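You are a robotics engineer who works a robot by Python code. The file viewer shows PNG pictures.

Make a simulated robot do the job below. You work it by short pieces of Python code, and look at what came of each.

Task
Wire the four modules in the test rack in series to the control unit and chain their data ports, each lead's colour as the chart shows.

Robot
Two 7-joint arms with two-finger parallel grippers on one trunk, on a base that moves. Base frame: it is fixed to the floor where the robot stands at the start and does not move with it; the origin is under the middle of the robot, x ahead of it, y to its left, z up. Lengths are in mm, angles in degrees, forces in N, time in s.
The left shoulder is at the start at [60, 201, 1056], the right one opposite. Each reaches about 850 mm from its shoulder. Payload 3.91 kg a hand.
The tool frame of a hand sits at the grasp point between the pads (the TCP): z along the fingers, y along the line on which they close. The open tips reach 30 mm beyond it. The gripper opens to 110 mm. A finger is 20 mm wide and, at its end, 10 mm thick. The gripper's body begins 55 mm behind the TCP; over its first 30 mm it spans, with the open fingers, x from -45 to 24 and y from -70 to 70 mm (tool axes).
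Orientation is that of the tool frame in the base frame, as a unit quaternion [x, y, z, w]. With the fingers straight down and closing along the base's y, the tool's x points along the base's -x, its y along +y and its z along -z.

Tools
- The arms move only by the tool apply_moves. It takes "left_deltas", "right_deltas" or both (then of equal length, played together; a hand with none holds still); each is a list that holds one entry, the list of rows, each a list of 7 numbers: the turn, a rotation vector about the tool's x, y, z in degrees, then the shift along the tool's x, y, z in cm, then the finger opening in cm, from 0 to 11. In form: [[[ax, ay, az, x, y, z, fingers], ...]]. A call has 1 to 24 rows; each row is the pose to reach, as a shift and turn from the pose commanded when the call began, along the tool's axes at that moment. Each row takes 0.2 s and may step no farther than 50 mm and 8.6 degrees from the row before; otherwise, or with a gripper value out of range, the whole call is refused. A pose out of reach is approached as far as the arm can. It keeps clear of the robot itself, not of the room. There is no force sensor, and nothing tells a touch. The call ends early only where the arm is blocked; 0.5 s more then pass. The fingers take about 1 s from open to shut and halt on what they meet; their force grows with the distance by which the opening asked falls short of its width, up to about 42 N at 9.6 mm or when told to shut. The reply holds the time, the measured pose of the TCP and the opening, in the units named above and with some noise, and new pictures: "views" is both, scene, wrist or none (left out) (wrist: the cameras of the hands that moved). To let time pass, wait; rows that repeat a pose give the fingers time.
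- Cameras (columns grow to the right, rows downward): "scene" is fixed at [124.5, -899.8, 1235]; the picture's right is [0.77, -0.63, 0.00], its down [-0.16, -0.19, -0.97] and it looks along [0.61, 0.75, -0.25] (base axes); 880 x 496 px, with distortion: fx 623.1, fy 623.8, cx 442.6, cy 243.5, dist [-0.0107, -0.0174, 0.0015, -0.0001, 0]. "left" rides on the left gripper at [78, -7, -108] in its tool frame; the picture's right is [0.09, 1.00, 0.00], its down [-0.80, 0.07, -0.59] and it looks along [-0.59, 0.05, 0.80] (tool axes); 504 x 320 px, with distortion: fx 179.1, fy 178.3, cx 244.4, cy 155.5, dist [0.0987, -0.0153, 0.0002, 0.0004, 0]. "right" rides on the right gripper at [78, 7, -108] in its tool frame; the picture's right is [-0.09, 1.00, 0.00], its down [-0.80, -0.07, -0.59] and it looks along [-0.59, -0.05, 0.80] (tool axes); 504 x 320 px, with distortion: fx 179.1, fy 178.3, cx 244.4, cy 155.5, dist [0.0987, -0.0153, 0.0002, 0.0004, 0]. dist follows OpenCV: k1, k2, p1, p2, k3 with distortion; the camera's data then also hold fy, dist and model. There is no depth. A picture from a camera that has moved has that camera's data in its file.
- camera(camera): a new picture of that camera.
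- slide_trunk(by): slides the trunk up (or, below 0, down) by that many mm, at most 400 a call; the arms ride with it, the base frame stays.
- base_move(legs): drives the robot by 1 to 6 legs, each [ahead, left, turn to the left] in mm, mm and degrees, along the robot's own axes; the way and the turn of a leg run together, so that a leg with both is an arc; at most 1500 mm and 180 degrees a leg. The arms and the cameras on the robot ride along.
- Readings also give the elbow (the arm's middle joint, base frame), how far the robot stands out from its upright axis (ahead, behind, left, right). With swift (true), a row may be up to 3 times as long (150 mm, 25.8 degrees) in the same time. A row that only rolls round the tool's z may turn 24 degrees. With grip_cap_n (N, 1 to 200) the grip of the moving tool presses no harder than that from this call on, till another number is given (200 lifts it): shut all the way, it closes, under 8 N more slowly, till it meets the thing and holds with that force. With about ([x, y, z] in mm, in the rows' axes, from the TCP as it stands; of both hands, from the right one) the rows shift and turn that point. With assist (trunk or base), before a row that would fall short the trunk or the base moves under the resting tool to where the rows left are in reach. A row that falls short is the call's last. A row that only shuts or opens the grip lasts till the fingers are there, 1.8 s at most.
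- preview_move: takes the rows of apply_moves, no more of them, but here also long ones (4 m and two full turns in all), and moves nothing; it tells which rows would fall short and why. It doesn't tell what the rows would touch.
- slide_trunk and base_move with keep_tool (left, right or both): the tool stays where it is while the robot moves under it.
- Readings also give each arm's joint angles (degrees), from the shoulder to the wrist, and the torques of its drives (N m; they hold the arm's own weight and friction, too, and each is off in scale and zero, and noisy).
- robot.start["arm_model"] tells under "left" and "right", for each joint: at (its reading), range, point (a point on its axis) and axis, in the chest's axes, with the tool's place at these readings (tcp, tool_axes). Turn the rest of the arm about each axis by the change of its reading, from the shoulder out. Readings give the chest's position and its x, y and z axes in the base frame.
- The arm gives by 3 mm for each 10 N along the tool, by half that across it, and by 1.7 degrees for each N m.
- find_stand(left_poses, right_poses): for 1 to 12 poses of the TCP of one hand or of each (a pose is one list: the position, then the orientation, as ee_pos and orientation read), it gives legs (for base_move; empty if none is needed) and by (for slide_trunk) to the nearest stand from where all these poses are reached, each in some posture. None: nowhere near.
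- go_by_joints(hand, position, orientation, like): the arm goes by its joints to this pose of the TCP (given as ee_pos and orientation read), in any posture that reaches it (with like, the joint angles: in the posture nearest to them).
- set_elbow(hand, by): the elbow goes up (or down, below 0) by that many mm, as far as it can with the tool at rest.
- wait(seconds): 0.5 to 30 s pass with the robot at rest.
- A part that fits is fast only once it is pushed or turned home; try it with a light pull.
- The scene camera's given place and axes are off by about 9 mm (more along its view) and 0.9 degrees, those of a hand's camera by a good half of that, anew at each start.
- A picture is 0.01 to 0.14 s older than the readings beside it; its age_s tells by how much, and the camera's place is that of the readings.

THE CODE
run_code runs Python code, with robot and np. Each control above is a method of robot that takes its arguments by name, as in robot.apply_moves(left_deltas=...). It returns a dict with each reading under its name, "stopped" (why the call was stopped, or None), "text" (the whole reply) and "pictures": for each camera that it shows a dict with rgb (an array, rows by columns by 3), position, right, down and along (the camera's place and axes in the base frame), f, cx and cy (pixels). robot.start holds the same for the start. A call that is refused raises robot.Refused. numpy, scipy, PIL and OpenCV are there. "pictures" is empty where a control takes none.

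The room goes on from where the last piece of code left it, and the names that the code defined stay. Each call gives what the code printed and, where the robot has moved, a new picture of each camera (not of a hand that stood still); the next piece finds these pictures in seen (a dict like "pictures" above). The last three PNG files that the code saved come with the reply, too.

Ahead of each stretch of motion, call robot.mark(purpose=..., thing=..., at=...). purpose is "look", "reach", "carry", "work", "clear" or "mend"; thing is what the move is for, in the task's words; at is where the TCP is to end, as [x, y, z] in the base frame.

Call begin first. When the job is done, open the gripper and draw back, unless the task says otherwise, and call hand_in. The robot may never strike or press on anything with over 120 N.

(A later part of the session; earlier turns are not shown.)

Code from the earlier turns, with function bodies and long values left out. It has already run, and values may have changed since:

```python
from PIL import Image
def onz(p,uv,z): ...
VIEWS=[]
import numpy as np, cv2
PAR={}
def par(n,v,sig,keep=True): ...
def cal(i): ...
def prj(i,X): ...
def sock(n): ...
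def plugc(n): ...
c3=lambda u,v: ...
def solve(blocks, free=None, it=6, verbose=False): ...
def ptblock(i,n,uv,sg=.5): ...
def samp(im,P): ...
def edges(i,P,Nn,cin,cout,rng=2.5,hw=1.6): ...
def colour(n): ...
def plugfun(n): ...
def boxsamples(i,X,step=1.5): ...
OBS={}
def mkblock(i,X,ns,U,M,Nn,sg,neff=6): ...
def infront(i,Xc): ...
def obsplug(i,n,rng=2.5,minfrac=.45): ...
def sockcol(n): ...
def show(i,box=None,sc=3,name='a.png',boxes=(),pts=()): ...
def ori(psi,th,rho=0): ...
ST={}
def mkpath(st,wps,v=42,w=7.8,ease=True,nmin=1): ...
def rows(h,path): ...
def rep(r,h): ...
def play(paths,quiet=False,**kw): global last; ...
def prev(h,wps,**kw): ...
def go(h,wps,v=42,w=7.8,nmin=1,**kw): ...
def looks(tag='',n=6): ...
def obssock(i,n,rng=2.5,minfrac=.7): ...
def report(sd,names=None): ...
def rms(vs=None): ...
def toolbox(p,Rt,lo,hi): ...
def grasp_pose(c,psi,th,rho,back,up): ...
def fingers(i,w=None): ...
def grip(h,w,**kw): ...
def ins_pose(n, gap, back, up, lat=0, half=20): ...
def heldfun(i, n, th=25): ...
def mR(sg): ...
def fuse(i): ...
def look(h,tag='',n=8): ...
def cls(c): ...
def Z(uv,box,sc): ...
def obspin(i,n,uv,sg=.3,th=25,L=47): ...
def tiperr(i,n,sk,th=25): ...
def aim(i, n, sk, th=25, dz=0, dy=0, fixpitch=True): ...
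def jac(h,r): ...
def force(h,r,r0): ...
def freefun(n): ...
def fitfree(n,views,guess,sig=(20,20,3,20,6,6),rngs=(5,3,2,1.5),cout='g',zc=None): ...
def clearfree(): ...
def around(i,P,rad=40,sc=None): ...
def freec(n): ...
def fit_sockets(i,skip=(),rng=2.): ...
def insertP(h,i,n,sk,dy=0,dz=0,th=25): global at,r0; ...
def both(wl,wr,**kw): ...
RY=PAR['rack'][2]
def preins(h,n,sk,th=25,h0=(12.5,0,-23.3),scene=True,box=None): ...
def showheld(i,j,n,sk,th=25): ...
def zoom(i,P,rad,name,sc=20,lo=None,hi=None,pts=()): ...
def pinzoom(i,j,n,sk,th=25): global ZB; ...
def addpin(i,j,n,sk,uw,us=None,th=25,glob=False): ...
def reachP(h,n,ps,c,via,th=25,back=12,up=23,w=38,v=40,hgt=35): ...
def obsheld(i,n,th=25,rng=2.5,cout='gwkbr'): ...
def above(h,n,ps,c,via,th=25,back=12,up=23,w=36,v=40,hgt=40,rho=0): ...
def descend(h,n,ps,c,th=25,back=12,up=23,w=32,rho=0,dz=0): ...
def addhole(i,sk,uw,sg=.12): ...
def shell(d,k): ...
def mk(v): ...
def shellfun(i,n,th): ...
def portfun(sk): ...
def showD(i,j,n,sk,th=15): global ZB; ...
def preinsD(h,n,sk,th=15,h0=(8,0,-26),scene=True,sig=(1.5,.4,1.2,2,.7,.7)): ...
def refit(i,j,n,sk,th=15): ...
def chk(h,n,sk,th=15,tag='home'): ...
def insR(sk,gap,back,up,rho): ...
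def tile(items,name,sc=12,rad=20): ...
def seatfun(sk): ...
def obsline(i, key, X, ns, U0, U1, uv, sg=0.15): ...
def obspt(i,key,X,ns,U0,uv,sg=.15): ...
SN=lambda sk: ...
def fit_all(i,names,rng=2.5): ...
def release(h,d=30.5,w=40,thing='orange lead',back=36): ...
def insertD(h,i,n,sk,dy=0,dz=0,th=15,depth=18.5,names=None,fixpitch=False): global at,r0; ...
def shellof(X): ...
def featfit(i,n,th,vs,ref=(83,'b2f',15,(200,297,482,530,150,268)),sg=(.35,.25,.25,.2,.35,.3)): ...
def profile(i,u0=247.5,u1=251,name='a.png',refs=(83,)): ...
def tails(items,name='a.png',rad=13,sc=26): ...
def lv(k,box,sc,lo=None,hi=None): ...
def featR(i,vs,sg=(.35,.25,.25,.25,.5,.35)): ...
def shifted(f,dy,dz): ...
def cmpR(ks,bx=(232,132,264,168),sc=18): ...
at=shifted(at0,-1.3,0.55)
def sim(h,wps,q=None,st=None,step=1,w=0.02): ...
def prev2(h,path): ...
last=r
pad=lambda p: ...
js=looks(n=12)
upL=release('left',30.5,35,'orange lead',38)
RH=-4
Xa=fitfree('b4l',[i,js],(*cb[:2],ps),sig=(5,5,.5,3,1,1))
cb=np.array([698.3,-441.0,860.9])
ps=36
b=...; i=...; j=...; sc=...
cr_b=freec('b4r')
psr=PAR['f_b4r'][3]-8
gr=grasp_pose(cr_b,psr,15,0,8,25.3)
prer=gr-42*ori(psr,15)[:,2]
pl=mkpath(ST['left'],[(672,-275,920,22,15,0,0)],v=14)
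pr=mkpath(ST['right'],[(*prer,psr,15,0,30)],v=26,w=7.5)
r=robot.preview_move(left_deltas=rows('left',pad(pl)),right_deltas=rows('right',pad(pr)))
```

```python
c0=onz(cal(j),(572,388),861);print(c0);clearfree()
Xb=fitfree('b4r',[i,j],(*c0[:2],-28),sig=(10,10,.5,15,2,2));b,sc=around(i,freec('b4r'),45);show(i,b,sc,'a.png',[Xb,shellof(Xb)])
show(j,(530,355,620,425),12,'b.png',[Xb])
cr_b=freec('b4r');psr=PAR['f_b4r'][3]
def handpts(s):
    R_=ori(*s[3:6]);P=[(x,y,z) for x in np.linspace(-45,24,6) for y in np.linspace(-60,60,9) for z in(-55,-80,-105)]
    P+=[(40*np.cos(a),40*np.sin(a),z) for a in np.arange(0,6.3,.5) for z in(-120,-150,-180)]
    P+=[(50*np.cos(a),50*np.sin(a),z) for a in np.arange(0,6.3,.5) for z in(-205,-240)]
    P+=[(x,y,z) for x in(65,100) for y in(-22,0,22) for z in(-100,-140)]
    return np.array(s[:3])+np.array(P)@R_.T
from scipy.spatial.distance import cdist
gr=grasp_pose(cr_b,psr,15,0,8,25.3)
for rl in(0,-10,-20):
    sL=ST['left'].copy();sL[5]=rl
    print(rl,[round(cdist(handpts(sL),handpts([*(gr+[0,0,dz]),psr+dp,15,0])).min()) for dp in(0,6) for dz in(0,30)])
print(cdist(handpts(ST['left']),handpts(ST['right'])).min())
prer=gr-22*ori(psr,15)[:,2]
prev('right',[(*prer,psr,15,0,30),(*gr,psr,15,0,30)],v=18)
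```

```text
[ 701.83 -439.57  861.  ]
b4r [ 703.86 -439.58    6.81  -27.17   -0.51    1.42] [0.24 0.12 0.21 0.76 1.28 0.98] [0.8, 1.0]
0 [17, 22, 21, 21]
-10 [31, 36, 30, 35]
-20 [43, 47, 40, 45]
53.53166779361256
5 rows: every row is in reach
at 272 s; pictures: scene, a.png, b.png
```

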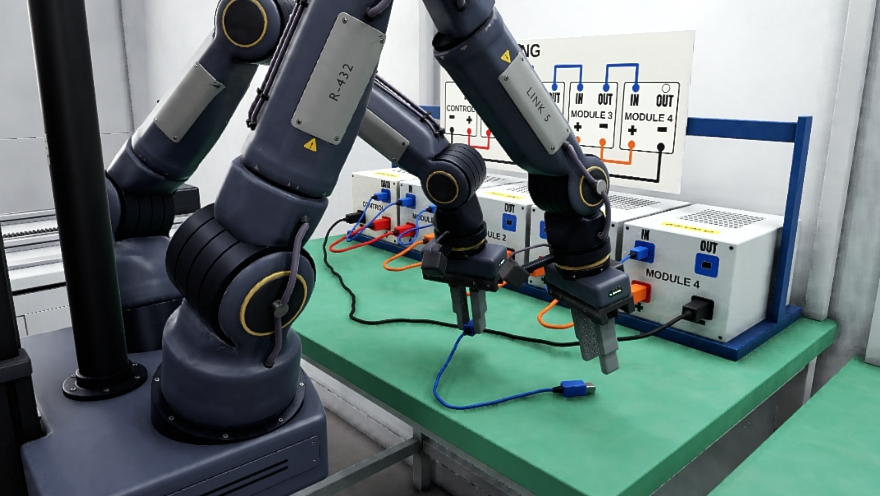

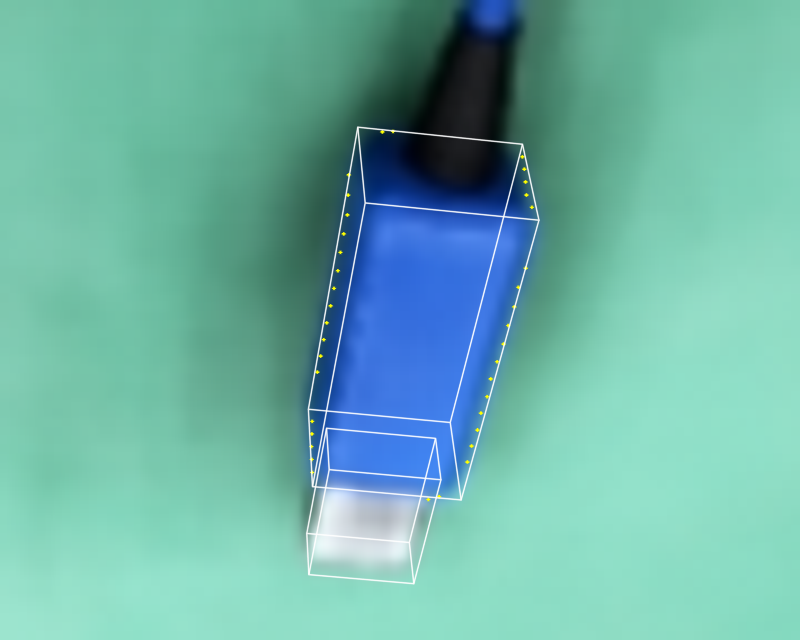

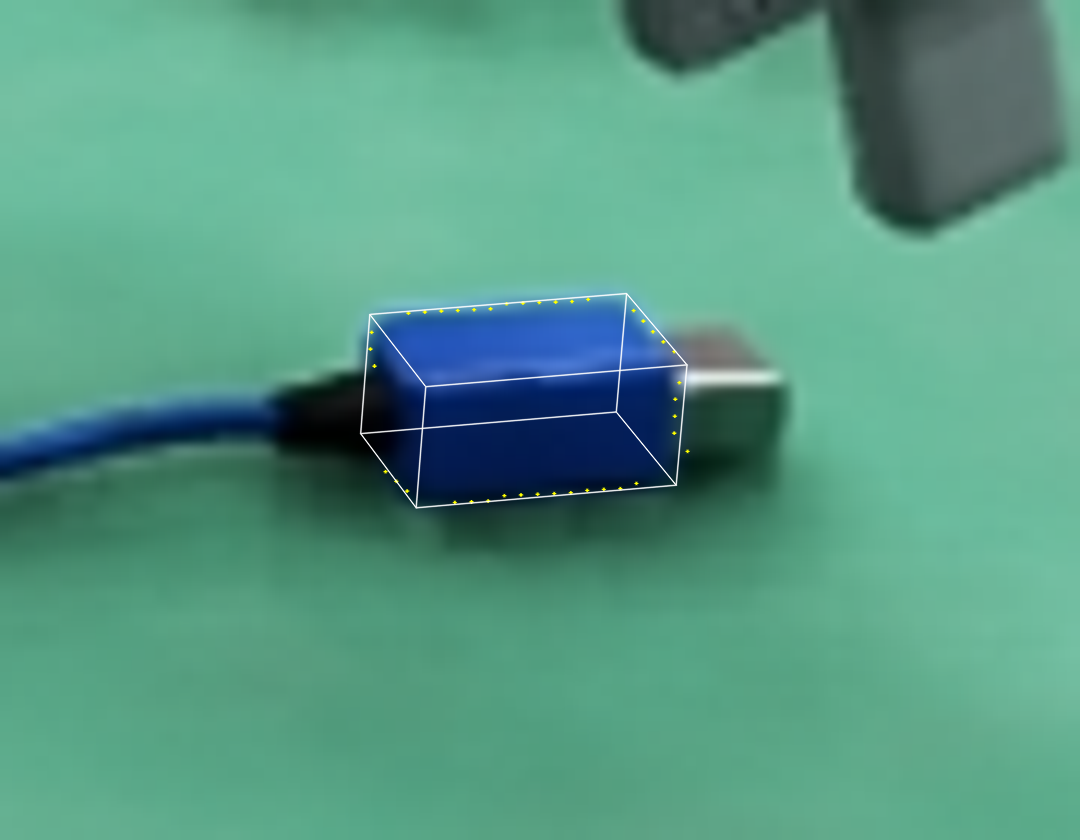

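```python
sL=ST['left'];cL=sL[:3]-(grasp_pose([0,0,0],sL[3],15,0,8,27))
cr_b[2]=860.9;gr=grasp_pose(cr_b,psr,15,0,8,25.0);prer=gr-24*ori(psr,15)[:,2]
off=VIEWS[i]['tcp']+PAR['v%d'%i][:3]-VIEWS[i]['cmd'][:3];off[2]=0;gr=gr-.5*off
pl=np.array([[*grasp_pose(cL,sL[3],15,r_,8,27),sL[3],15,r_,0] for r_ in(-5,-11,-15,-17)])
pr=mkpath(ST['right'],[(*prer,psr,15,0,30),(*gr,psr,15,0,30)],v=16)
nn=max(len(pl),len(pr));print(len(pl),len(pr))
r=robot.preview_move(left_deltas=rows('left',pad(pl)),right_deltas=rows('right',pad(pr)));print(r['text'])
if 'every row' in r['text']:
    robot.mark(purpose='reach',thing='blue lead',at=[float(x) for x in gr])
    play({'left':pl,'right':pr})
    i=look('right','at b4r');show(i,(180,60,320,180),7,'a.png',[freefun('b4r')[0]]+fingers(i))
```

```text
4 6
every row is in reach
left t 273.2 pos [ 669.5 -269.1  920.4] err [ 0.46 -1.42  1.58] rot [-0.03  0.21  0.08] w 14.6 q [-60.0, 52.5, -14.0, 98.2, -22.2, 26.2, 89.1] tq [-3.35, -14.64, 0.15, -4.98, -0.11, -0.3, 0.03] stop None
right t 273.2 pos [ 696.7 -436.5  885.6] err [ 0.14  0.06 -0.3 ] rot [0.21 0.06 0.02] w 29.8 q [-14.1, 27.6, -35.7, 119.1, -21.4, 18.2, 32.0] tq [-3.28, -8.71, 0.52, -3.9, 0.01, -0.23, -0.04] stop None
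at 273 s; pictures: scene, right, left, a.png
```

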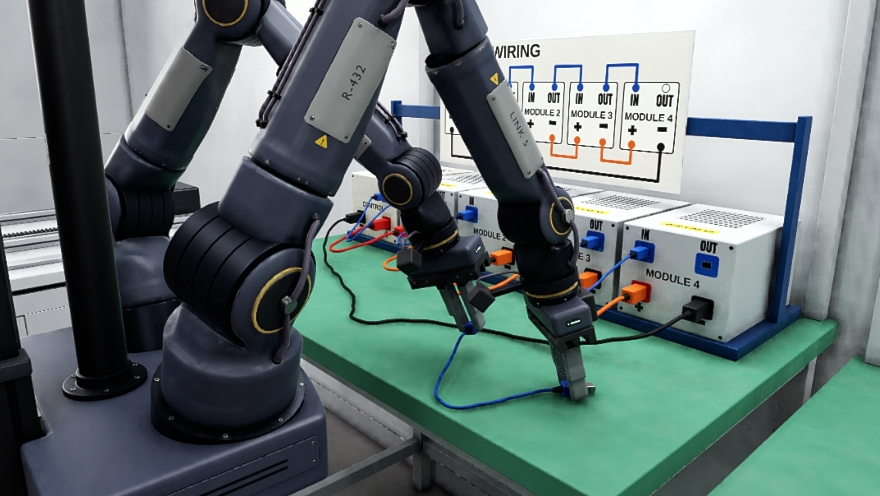

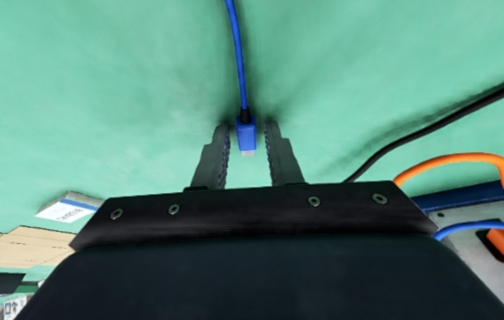

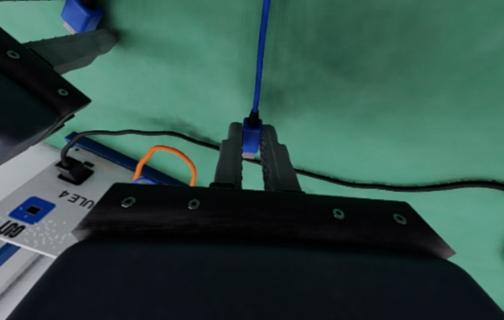

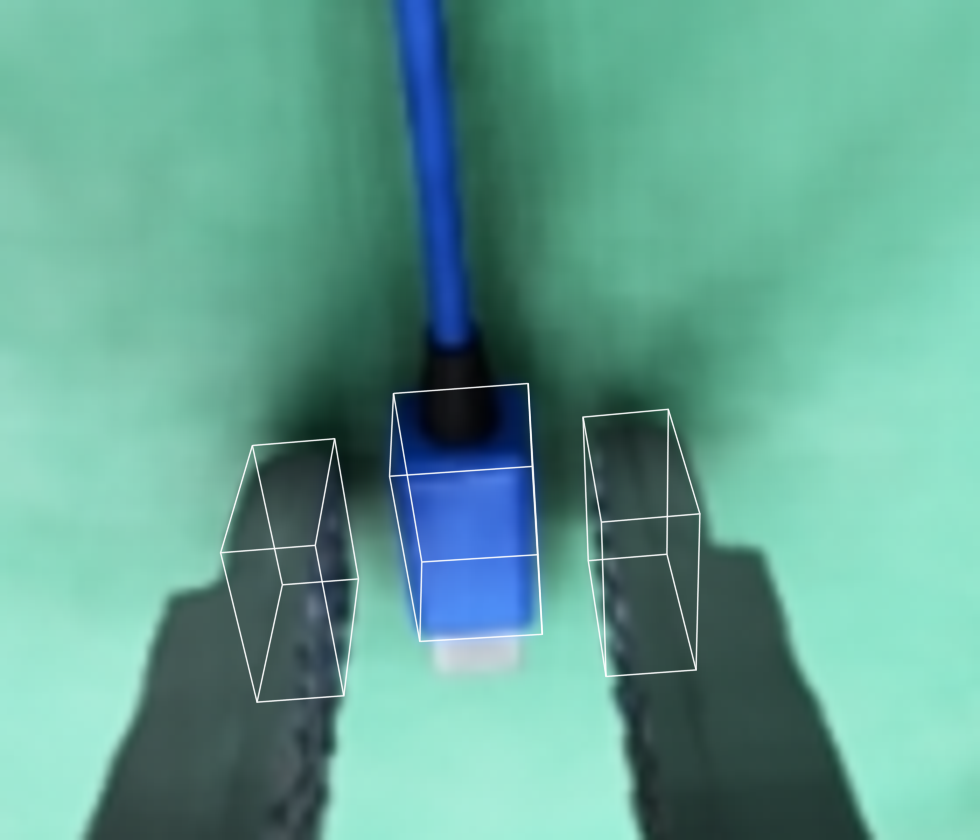

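```python
r=grip('right',0)
igr=look('right','grasp b4r',10);jgr=looks(n=12);VIEWS[jgr]['hand']=igr
p2O=ins_pose('2O',22,8,27,0,15)
WL=[(730,-200,1000,12,15,-6,0),(820,-112,1020,5,15,0,0),(*p2O,RY,15,0,0)]
WR=[(722,-392,965,-16,15,0,0),(772,-315,1025,-3,15,0,0),(820,-275,1035,RY,15,0,0)]
pl=mkpath(ST['left'],WL,v=32);pr=mkpath(ST['right'],WR,v=26)
nn=max(len(pl),len(pr));print(len(pl),len(pr),[round(cdist(handpts(a),handpts(b)).min()) for a,b in zip(pad(pl),pad(pr))],np.round(np.linalg.norm(pad(pl)[:,:3]-pad(pr)[:,:3],axis=1)))
r2=robot.preview_move(left_deltas=rows('left',pad(pl)),right_deltas=rows('right',pad(pr)));print(r2['text'])
if 'every row' in r2['text'] and 13.5<r['right_width']<16.5:
    robot.mark(purpose='carry',thing='blue lead',at=[float(x) for x in p2O])
    play({'left':pl,'right':pr})
    n='b4l';sk='2O'
    i,j=preinsD('left',n,sk,15,(8,0,-27))
```

```text
right t 274.0 pos [ 695.9 -435.8  885.5] err [-0.66  0.76 -0.4 ] rot [0.24 0.17 0.01] w 14.4 q [-14.1, 27.5, -35.6, 119.2, -21.4, 18.2, 32.0] tq [-3.32, -8.56, 0.28, -3.94, -0.03, -0.18, -0.01] stop None
12 12 [46, 45, 47, 52, 60, 67, 73, 77, 77, 74, 69, 65] [176. 180. 183. 187. 191. 196. 201. 205. 206. 206. 204. 203.]
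every row is in reach
left t 276.9 pos [ 886.7  -84.1 1008.9] err [-0.64  0.94 -0.32] rot [0.14 0.06 0.01] w 14.6 q [-26.9, 54.8, -5.5, 57.3, -22.3, 63.6, 31.4] tq [-6.57, -18.46, 0.83, -6.03, -0.22, -0.34, 0.06] stop None
right t 276.9 pos [ 821.  -275.6 1033.7] err [ 1.  -0.6 -1.3] rot [0.24 0.06 0.14] w 14.4 q [-23.8, 30.1, -18.6, 87.0, -15.0, 52.6, 12.9] tq [-4.03, -11.38, 1.11, -6.21, -0.04, -0.3, -0.02] stop None
165 166 ['3I']
v165 [ 0.21 -0.79 -0.65  0.    0.   -0.  ] [0.36 0.2  0.28 0.06 0.06 0.06]
h_b4l [ 10.52   0.14 -26.81  -1.49   0.03   0.54] [0.54 0.15 0.41 1.25 0.53 0.63]
{(165, '3I'): 0.5, (165, 'hb4l'): 1.1, (166, 'hb4l'): 1.1}
tip [-6.76  1.14 -0.81] front [-20.26   1.13  -0.43] yaw 0.05 pitch -1.58
at 277 s; pictures: scene, right, left, a.png, b.png, c.png
```

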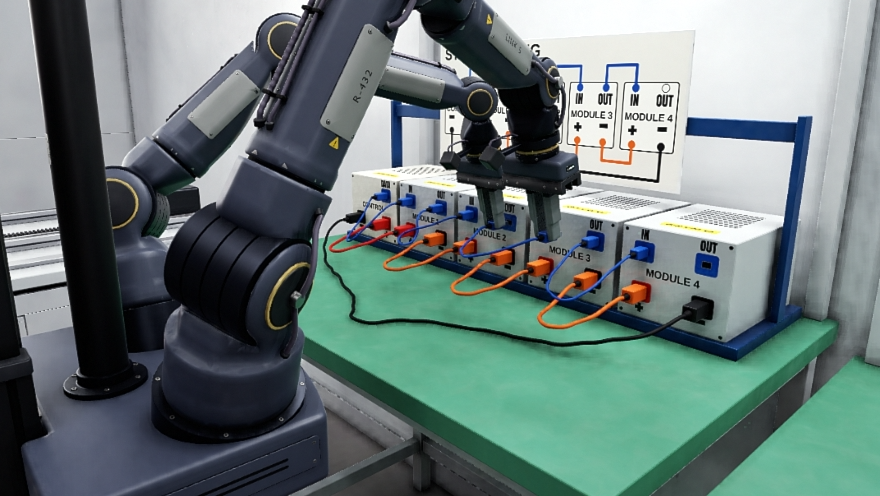

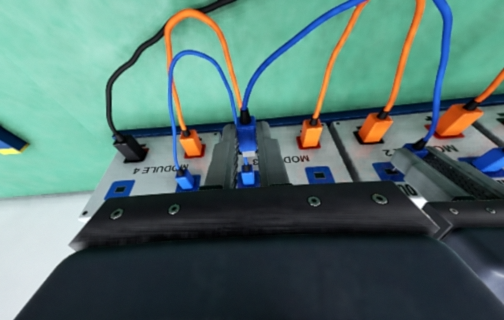

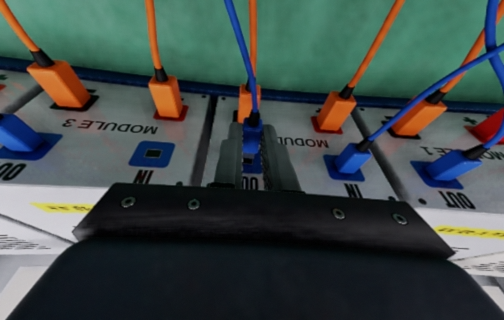

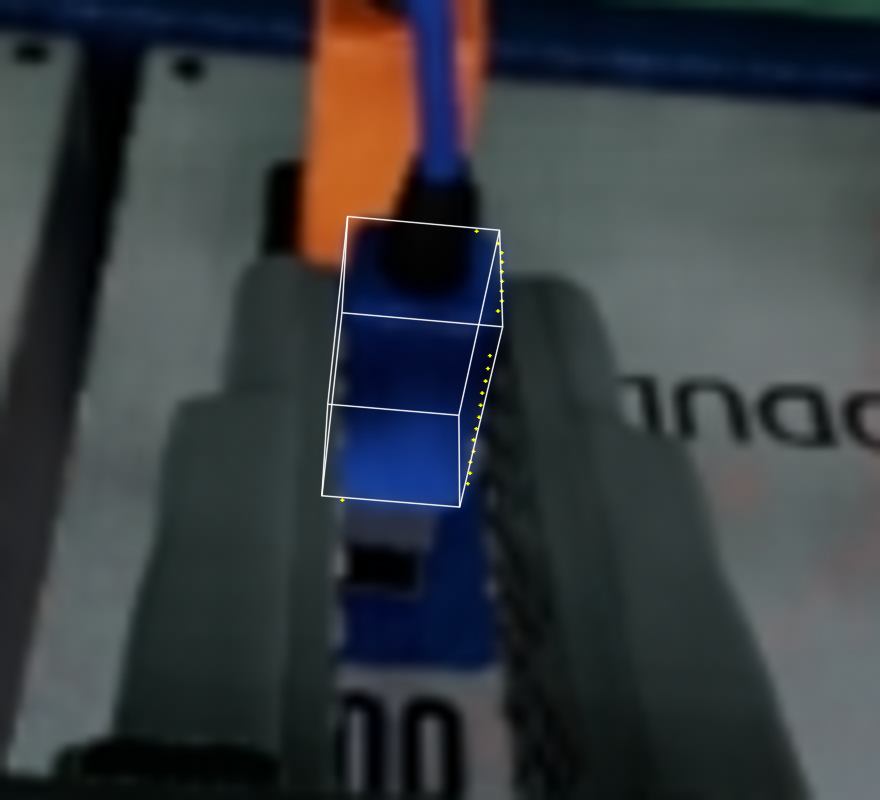

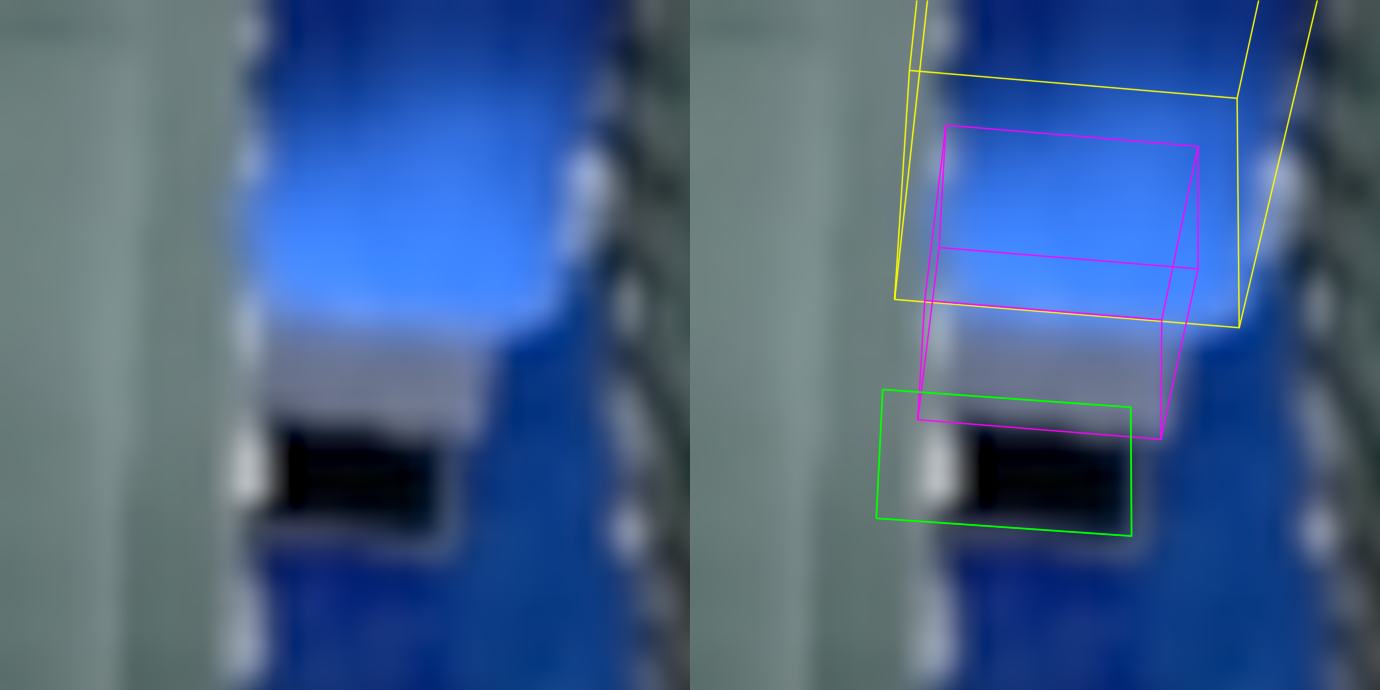

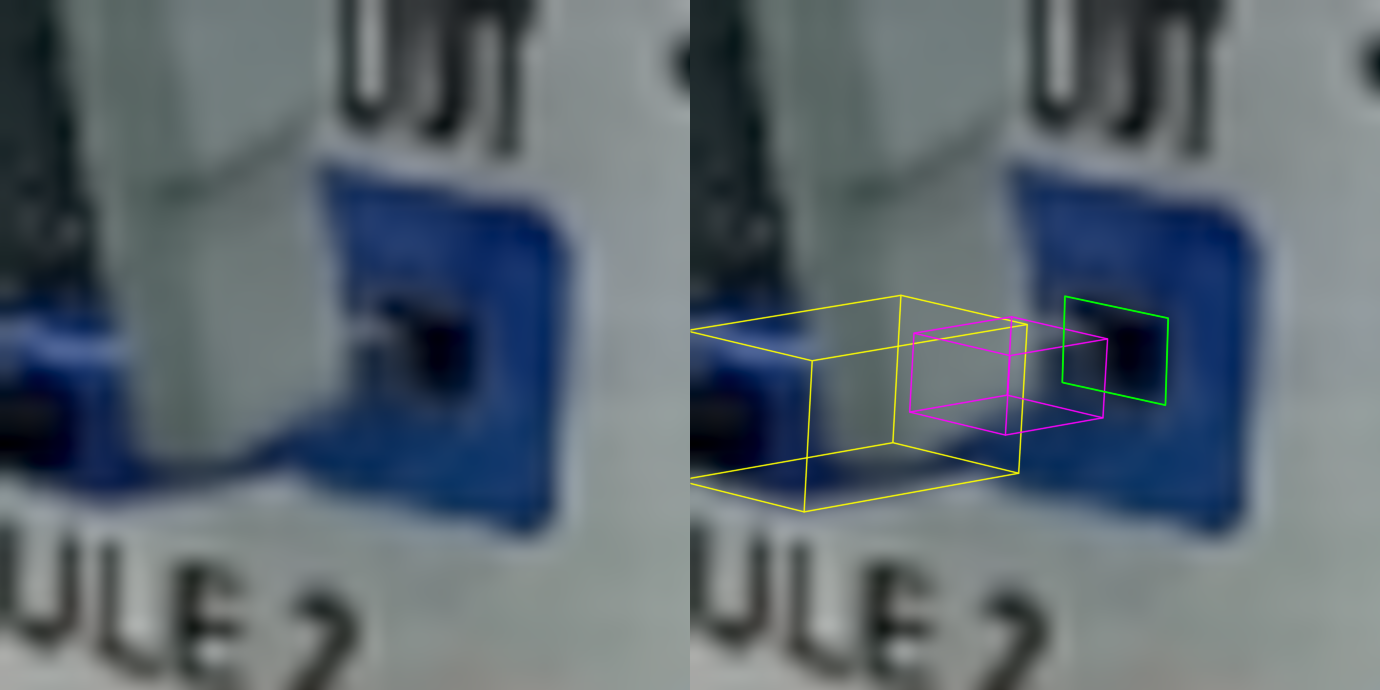

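```python
print(featfit(i,n,15,(228,315,507,548,180,292)));refit(i,j,n,sk);tiperr(i,n,sk,15);print(OBS[(i,'feat')][0]())
print('ref 1O');tiperr(83,'b2f','1O',15);tiperr(85,'b2f','1O',15);print('ref 2I');tiperr(90,'b2n','2I',21 if False else 20);tiperr(92,'b2n','2I',20)
showD(83,84,'b2f','1O',15);A=np.array(Image.open('b.png'))[150:620]
showD(i,j,n,sk,15);B=np.array(Image.open('b.png'))[150:620];Image.fromarray(np.vstack([A,B])).save('b.png')
```

```text
[ 1.27  0.08 -0.25  0.07 -2.29 -1.05]
v165 [ 0.21 -0.79 -0.63  0.01  0.   -0.  ] [0.35 0.19 0.28 0.06 0.06 0.06]
h_b4l [ 10.59   0.13 -26.74   0.37   0.01   0.53] [0.41 0.14 0.39 0.43 0.52 0.63]
{(165, '3I'): 0.6, (165, 'hb4l'): 1.0, (166, 'hb4l'): 1.4, (165, 'feat'): 1.8}
tip [-6.68  1.13  0.2 ] front [-20.18   1.12   0.13] yaw 0.02 pitch 0.29
[-0.93  3.36 -2.36  0.64 -0.86  0.39]
ref 1O
tip [-7.36 -0.4  -1.96] front [-20.86  -0.44  -1.96] yaw 0.16 pitch -0.0
tip [13.28  0.17  0.09] front [-0.22  0.2   0.25] yaw -0.11 pitch -0.67
ref 2I
tip [-10.47   0.74   2.91] front [-23.96   0.71   2.39] yaw 0.13 pitch 2.22
tip [14.36  0.17  0.14] front [ 0.86  0.15 -0.03] yaw 0.12 pitch 0.73
at 277 s; pictures: c.png, b.png
```

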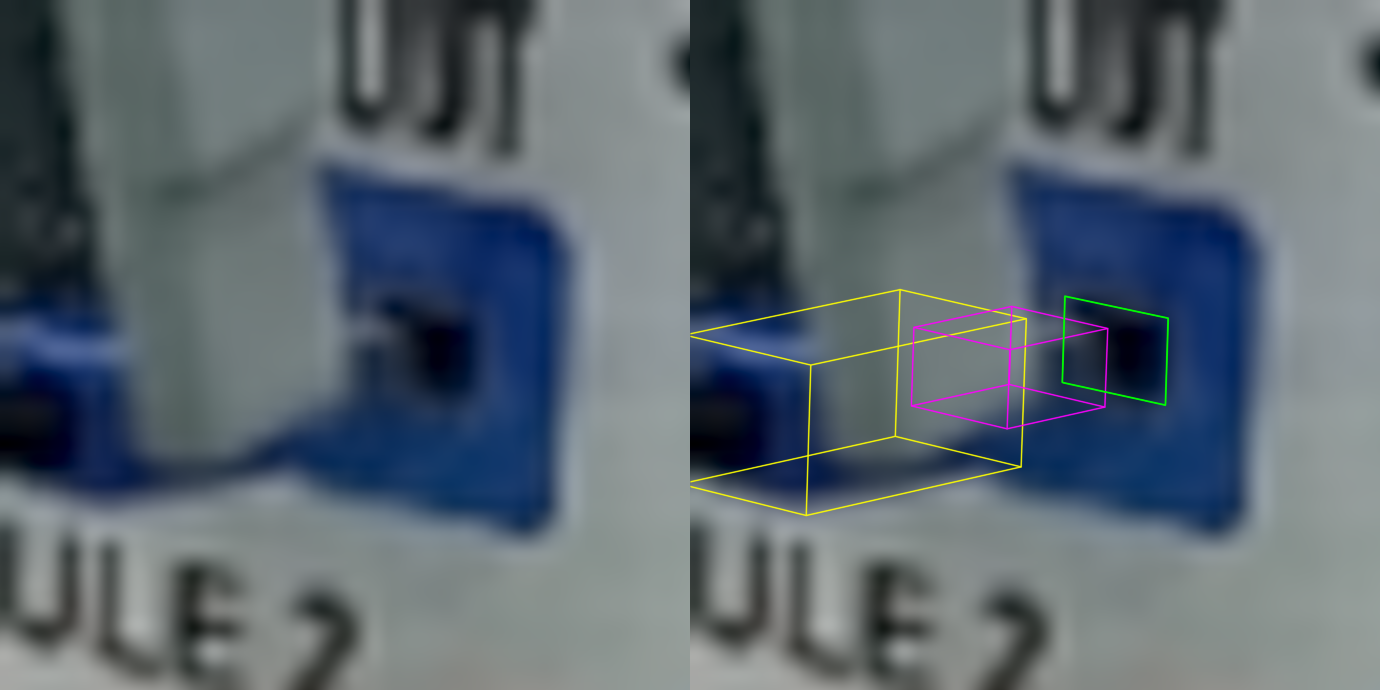

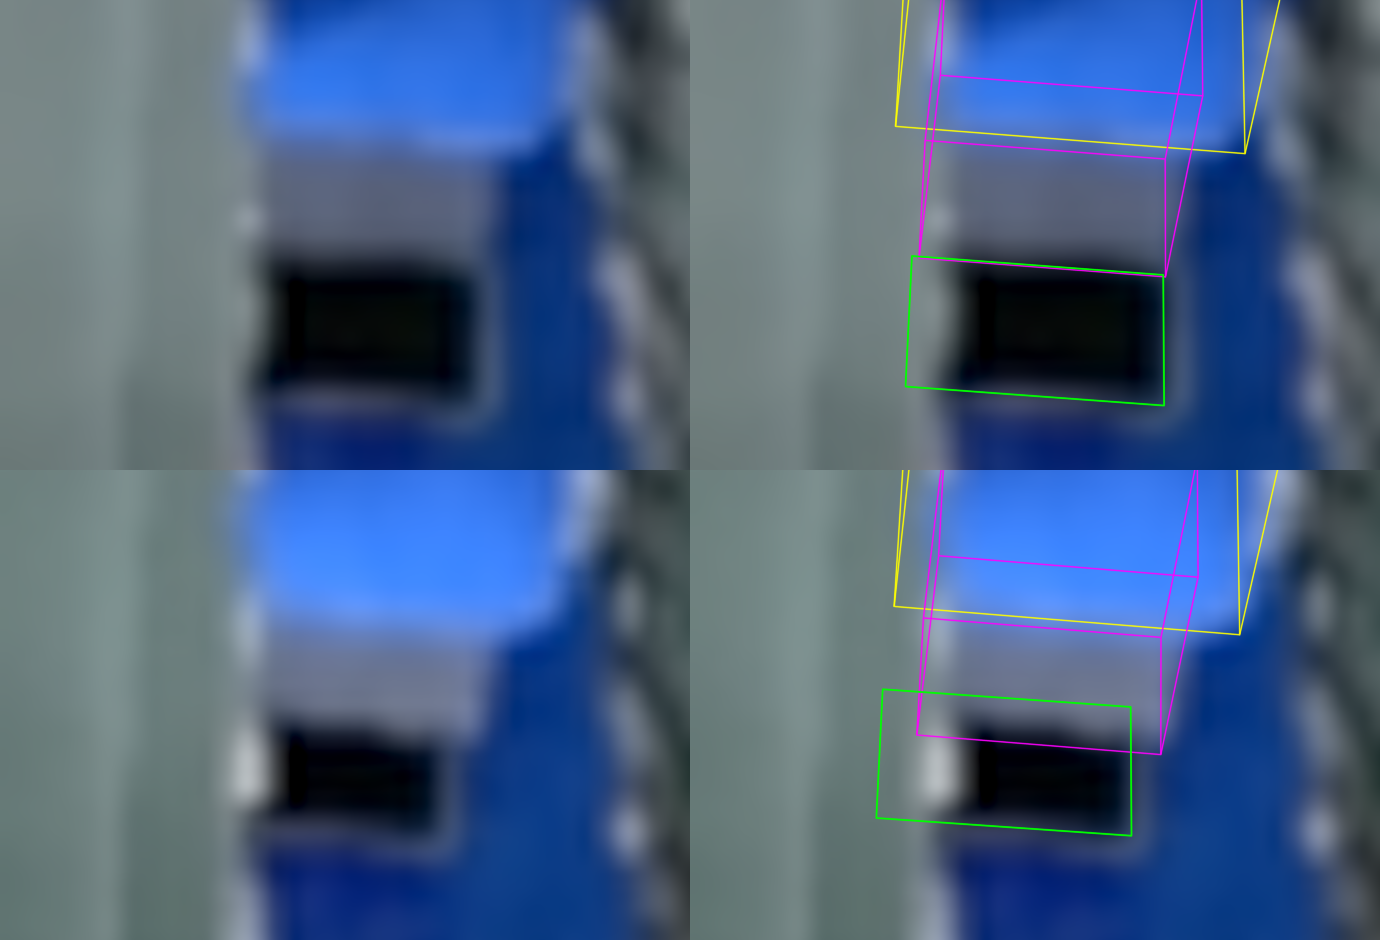

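```python
insertD('left',i,n,sk,dy=-0.1,dz=0.15,depth=17.5)
```

```text
tip [-6.68  1.13  0.2 ] front [-20.18   1.12   0.13] yaw 0.02 pitch 0.29
F entry [ 2.58 -0.2   2.79]
left t 278.9 pos [ 908.4  -84.5 1008.8] err [-3.15 -0.02 -0.38] rot [0.17 1.17 0.27] w 14.6 q [-25.5, 59.5, -5.0, 48.0, -21.4, 68.4, 28.8] tq [-6.04, -21.14, 0.43, -9.23, -0.92, -2.91, -0.04] stop None
F [12.57 -2.7   1.37]
167 ['3I']
{(167, '3I'): 0.5, (167, 'hb4l'): 1.0}
tip [14.06 -0.49 -0.35] front [ 0.56 -0.52 -0.22] yaw 0.11 pitch -0.56
at 279 s; pictures: scene, left, b.png, c.png
```

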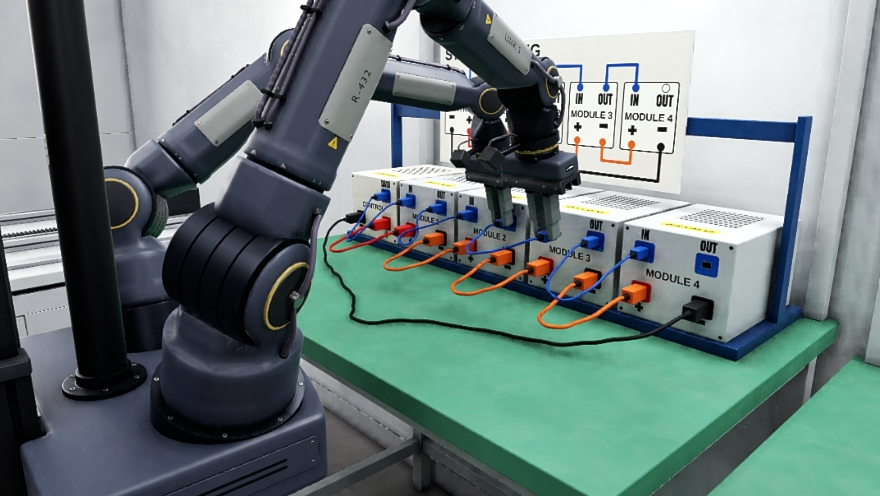

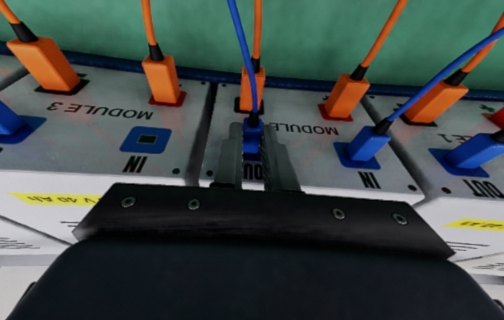

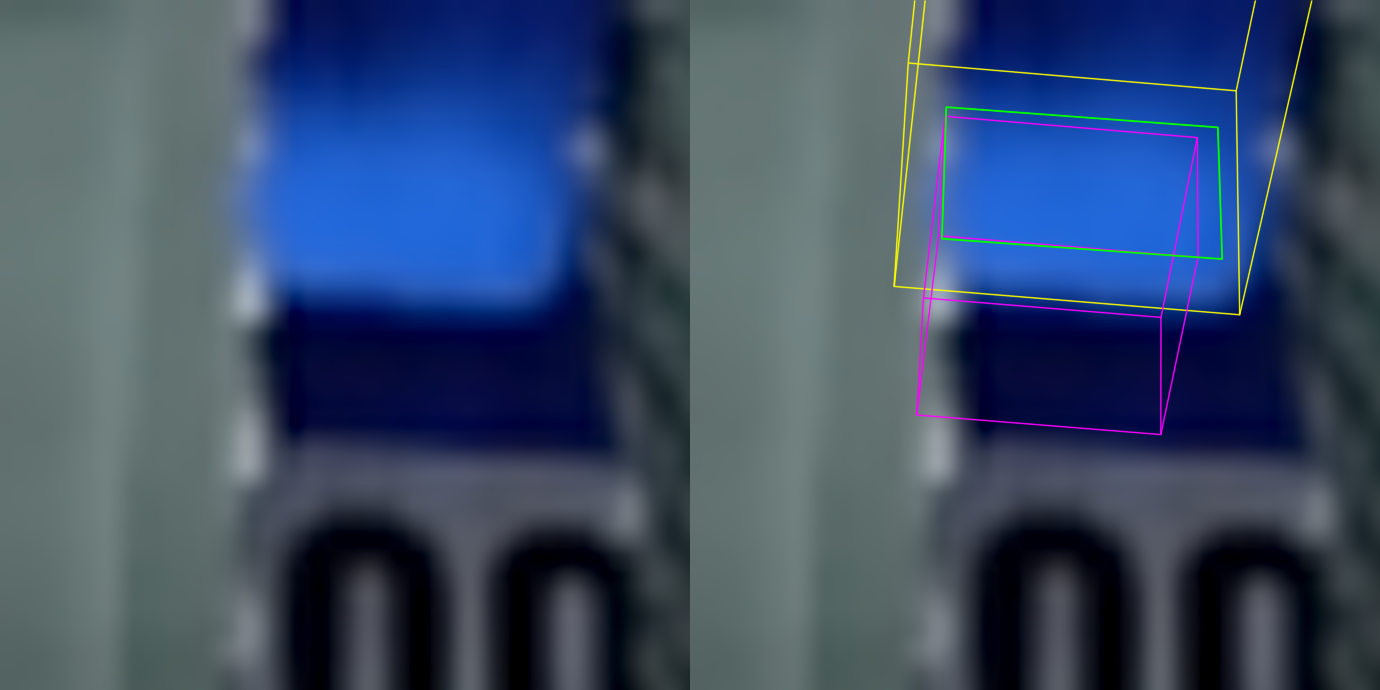

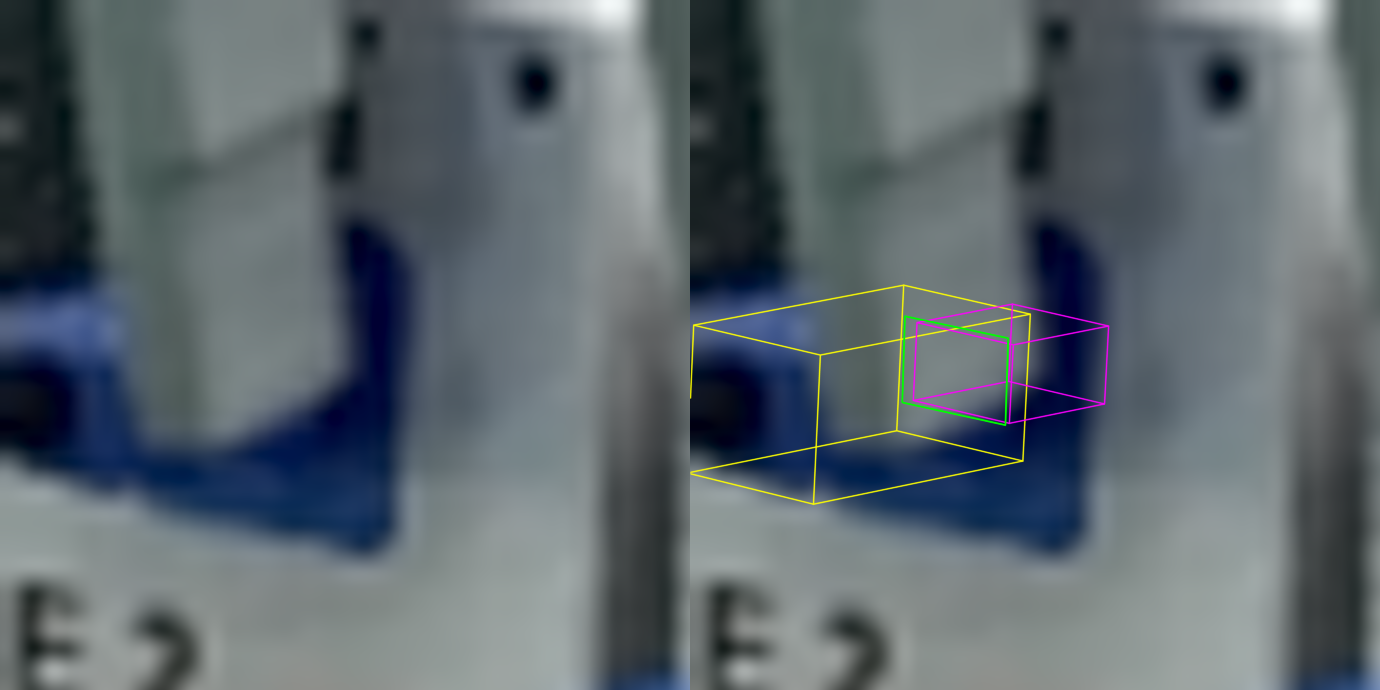

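```python
n='b4r';sk='3I'
par('h_b4r',[8.3,0,-25,0,0,0],[1.2,.4,1,1.,.7,.7],keep=False)
X4,ns4=heldfun(igr,n,15)
OBS[(igr,'tab')]=(lambda:np.array([(X4(np.zeros((1,3)))[0,2]-PAR['table'][0]-7.1)/.4]),ns4+['table'],3.,1.)
for it in range(3):
    obsheld(igr,n,15,2,cout='g');obsheld(jgr,n,15,2,cout='g')
    sd=solve([b for k,b in OBS.items() if k[0] in(igr,jgr)],free=['v%d'%igr,'h_b4r'],it=4)
report(sd,['h_b4r']);rms([igr,jgr]);hb=PAR['h_b4r'].copy()
x=at(14);x[6]=30;upL=x.copy();upL[:3]-=36*ori(*x[3:6])[:,2]
p3I=ins_pose(sk,21.5,hb[0],-hb[2],0,15)
pl=mkpath(x,[tuple(upL),(850,-20,1090,4,17,0,40),(720,170,1130,4,25,0,60)],v=40)
pr=mkpath(ST['right'],[(850,-200,1020,RY,15,0,0),(*p3I,RY,15,0,0)],v=22)
pr=np.vstack([[ST['right']]*2,pr])
nn=max(len(pl),len(pr));print(len(pl),len(pr),[round(cdist(handpts(a),handpts(b)).min()) for a,b in zip(pad(pl),pad(pr))])
r2=robot.preview_move(left_deltas=rows('left',pad(pl)),right_deltas=rows('right',pad(pr)));print(r2['text'])
if 'every row' in r2['text']:
    release('left',14,30,'blue lead',36)
    robot.mark(purpose='carry',thing='blue lead',at=[float(x) for x in p3I])
    play({'left':pl,'right':pr})
    i,j=preinsD('right',n,sk,15,tuple(hb[:3]),sig=(.7,.3,.6,1,.7,.7))
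```

```text
h_b4r [  8.35   0.32 -25.46   0.32  -0.13  -0.12] [0.44 0.14 0.39 0.85 0.54 0.64]
{(163, 'tab'): 0.1, (163, 'hb4r'): 1.7, (164, 'hb4r'): 1.6}
11 10 [68, 74, 89, 101, 115, 133, 156, 178, 206, 241, 258]
every row is in reach
left t 283.8 pos [ 720.6  169.4 1131.2] err [ 0.6 -0.6  1.2] rot [ 0.3  -0.06 -0.06] w 59.9 q [-14.4, 4.5, -10.8, 97.9, -23.9, 54.8, 9.7] tq [-3.0, -6.03, 2.25, -6.07, -0.11, -0.55, 0.04] stop None
right t 283.8 pos [ 894.  -174.9 1006.2] err [-0.08 -0.05 -1.47] rot [0.13 0.06 0.13] w 14.4 q [-25.6, 49.8, -15.8, 64.0, -12.5, 58.3, 18.5] tq [-5.62, -16.09, 0.57, -6.33, -0.09, -0.31, 0.03] stop None
169 170 []
h_b4r [  8.81   0.09 -25.21  -0.17  -0.18   0.05] [0.39 0.12 0.4  0.95 0.5  0.64]
v169 [-0.04  0.03 -0.    0.    0.   -0.  ] [0.51 0.51 0.4  0.06 0.06 0.06]
{(169, 'hb4r'): 1.3, (170, 'hb4r'): 0.4}
tip [-8.82  0.25 -1.21] front [-22.32   0.26  -1.15] yaw -0.05 pitch -0.29
at 284 s; pictures: scene, right, left, a.png, b.png, c.png
```

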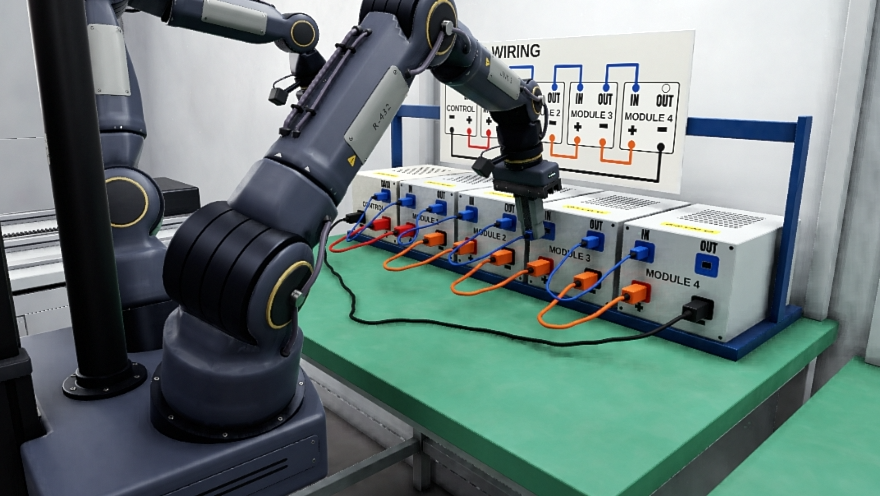

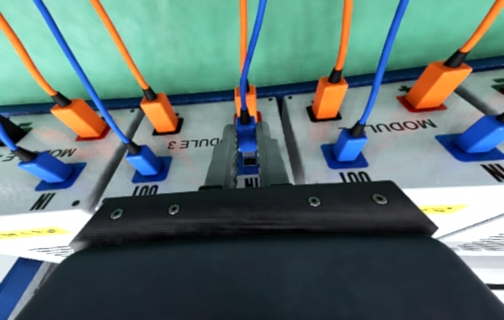

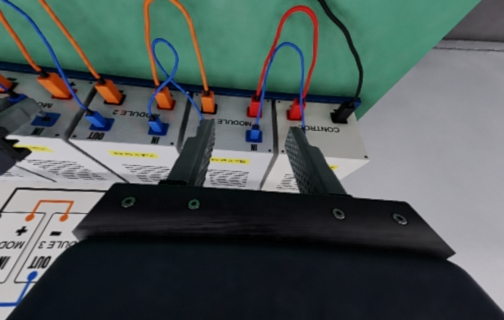

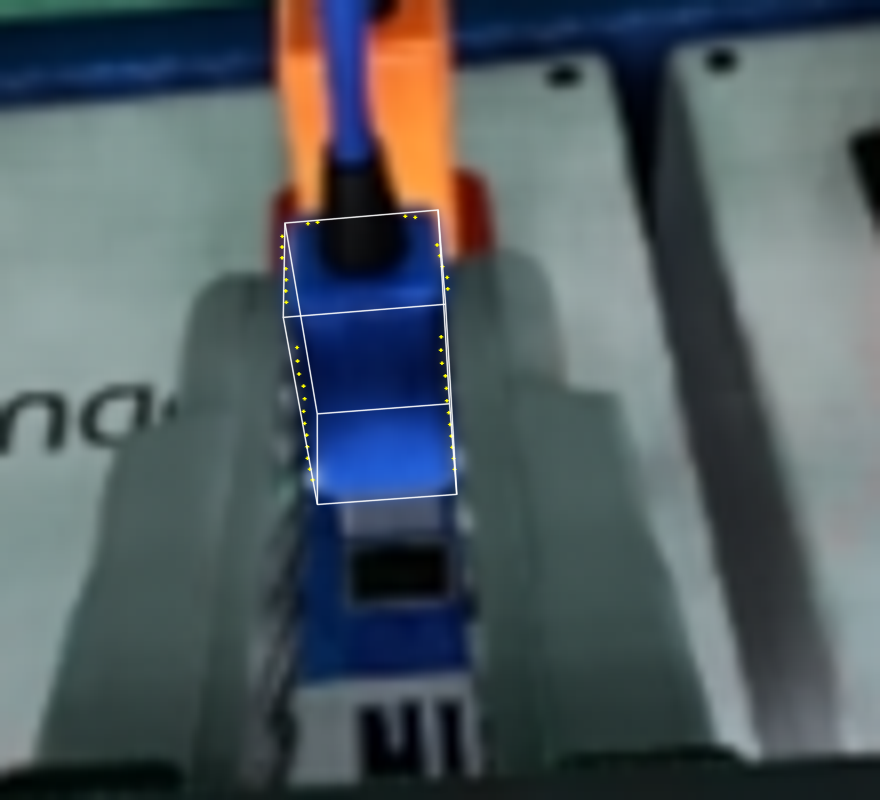

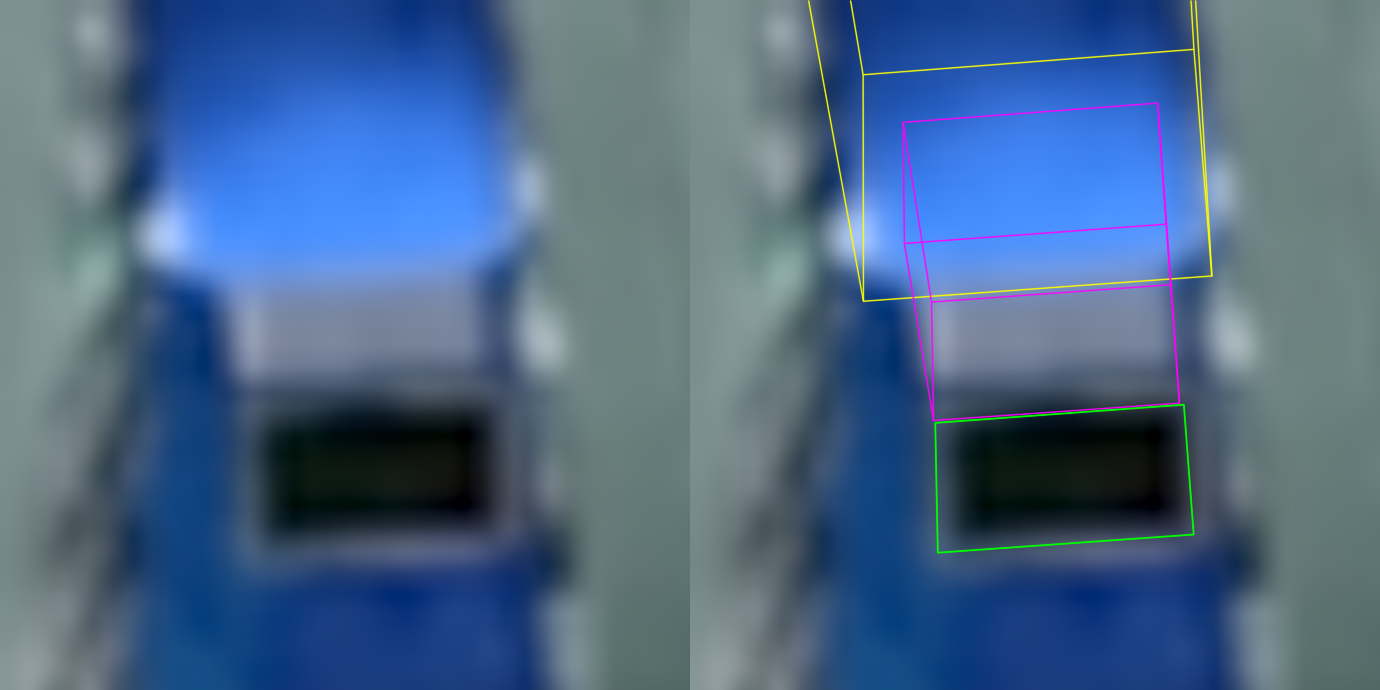

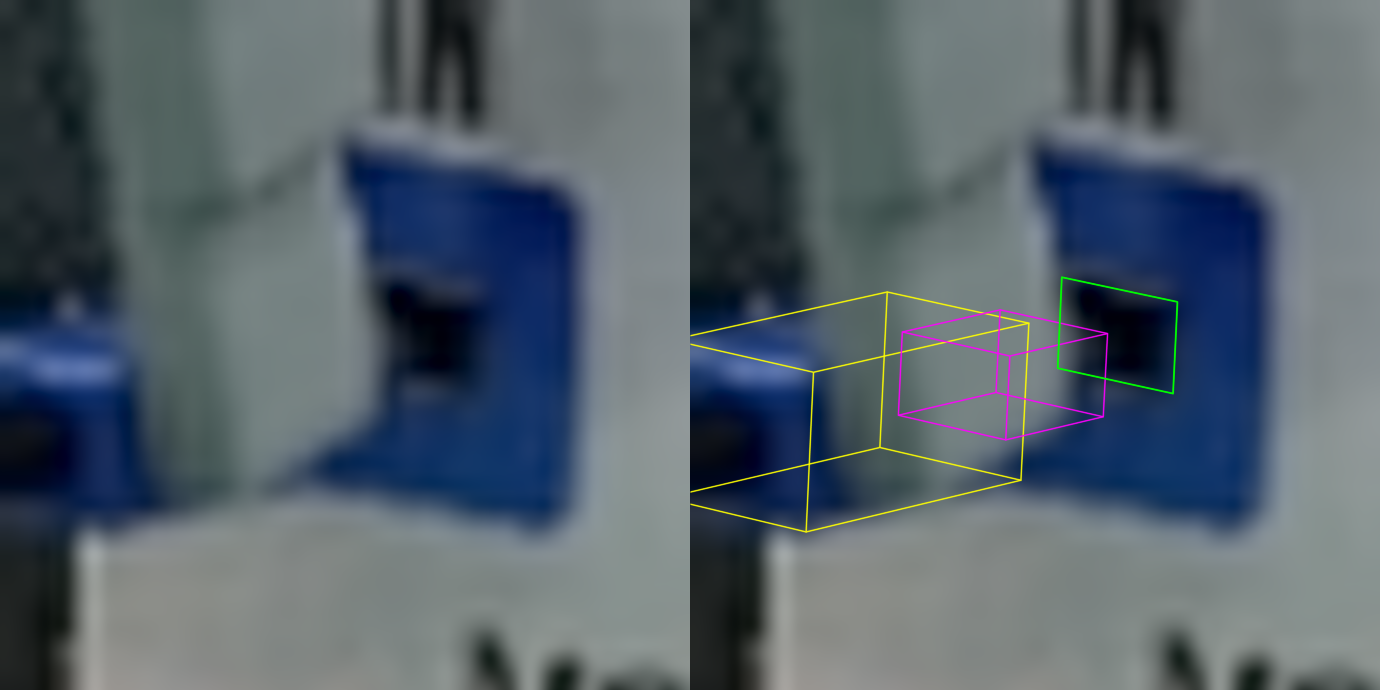

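```python
uc=Z((378,473),ZB[0],20)
OBS[(i,'port')]=(lambda:(prj(i,sock('3I'))[0]-uc)/np.array([.1,.15]),['rack','sock','table','s3I','cam_right','v%d'%i],3.,1.)
refit(i,j,n,sk);tiperr(i,n,sk,15)
print('ref');tiperr(98,'b3l','3O',15);tiperr(100,'b3l','3O',15)
showD(98,99,'b3l','3O',15);A=np.array(Image.open('b.png'))[170:620]
showD(i,j,n,sk,15);B=np.array(Image.open('b.png'))[170:620];Image.fromarray(np.vstack([A,B])).save('b.png')
o=[]
for k,nm in((98,'b3l'),(i,n)):
    show(k,(225,100,270,170),12,'a.png',[heldfun(k,nm,15)[0]]);o.append(np.array(Image.open('a.png')))
Image.fromarray(np.hstack(o)).save('a.png')
```

```text
h_b4r [  8.76   0.09 -25.25  -0.09  -0.2    0.04] [0.38 0.12 0.34 0.94 0.5  0.64]
v169 [ 0.02 -0.27  0.17 -0.   -0.   -0.  ] [0.41 0.11 0.31 0.06 0.06 0.06]
{(169, 'hb4r'): 1.3, (170, 'hb4r'): 0.4, (169, 'port'): 0.2}
tip [-8.83 -0.07 -1.04] front [-22.34  -0.05  -0.99] yaw -0.08 pitch -0.2
ref
tip [-7.1   0.41 -1.02] front [-20.6    0.52  -1.04] yaw -0.48 pitch 0.09
tip [14.54 -0.11  0.15] front [ 1.04 -0.2   0.31] yaw 0.38 pitch -0.67
at 284 s; pictures: c.png, b.png, a.png
```

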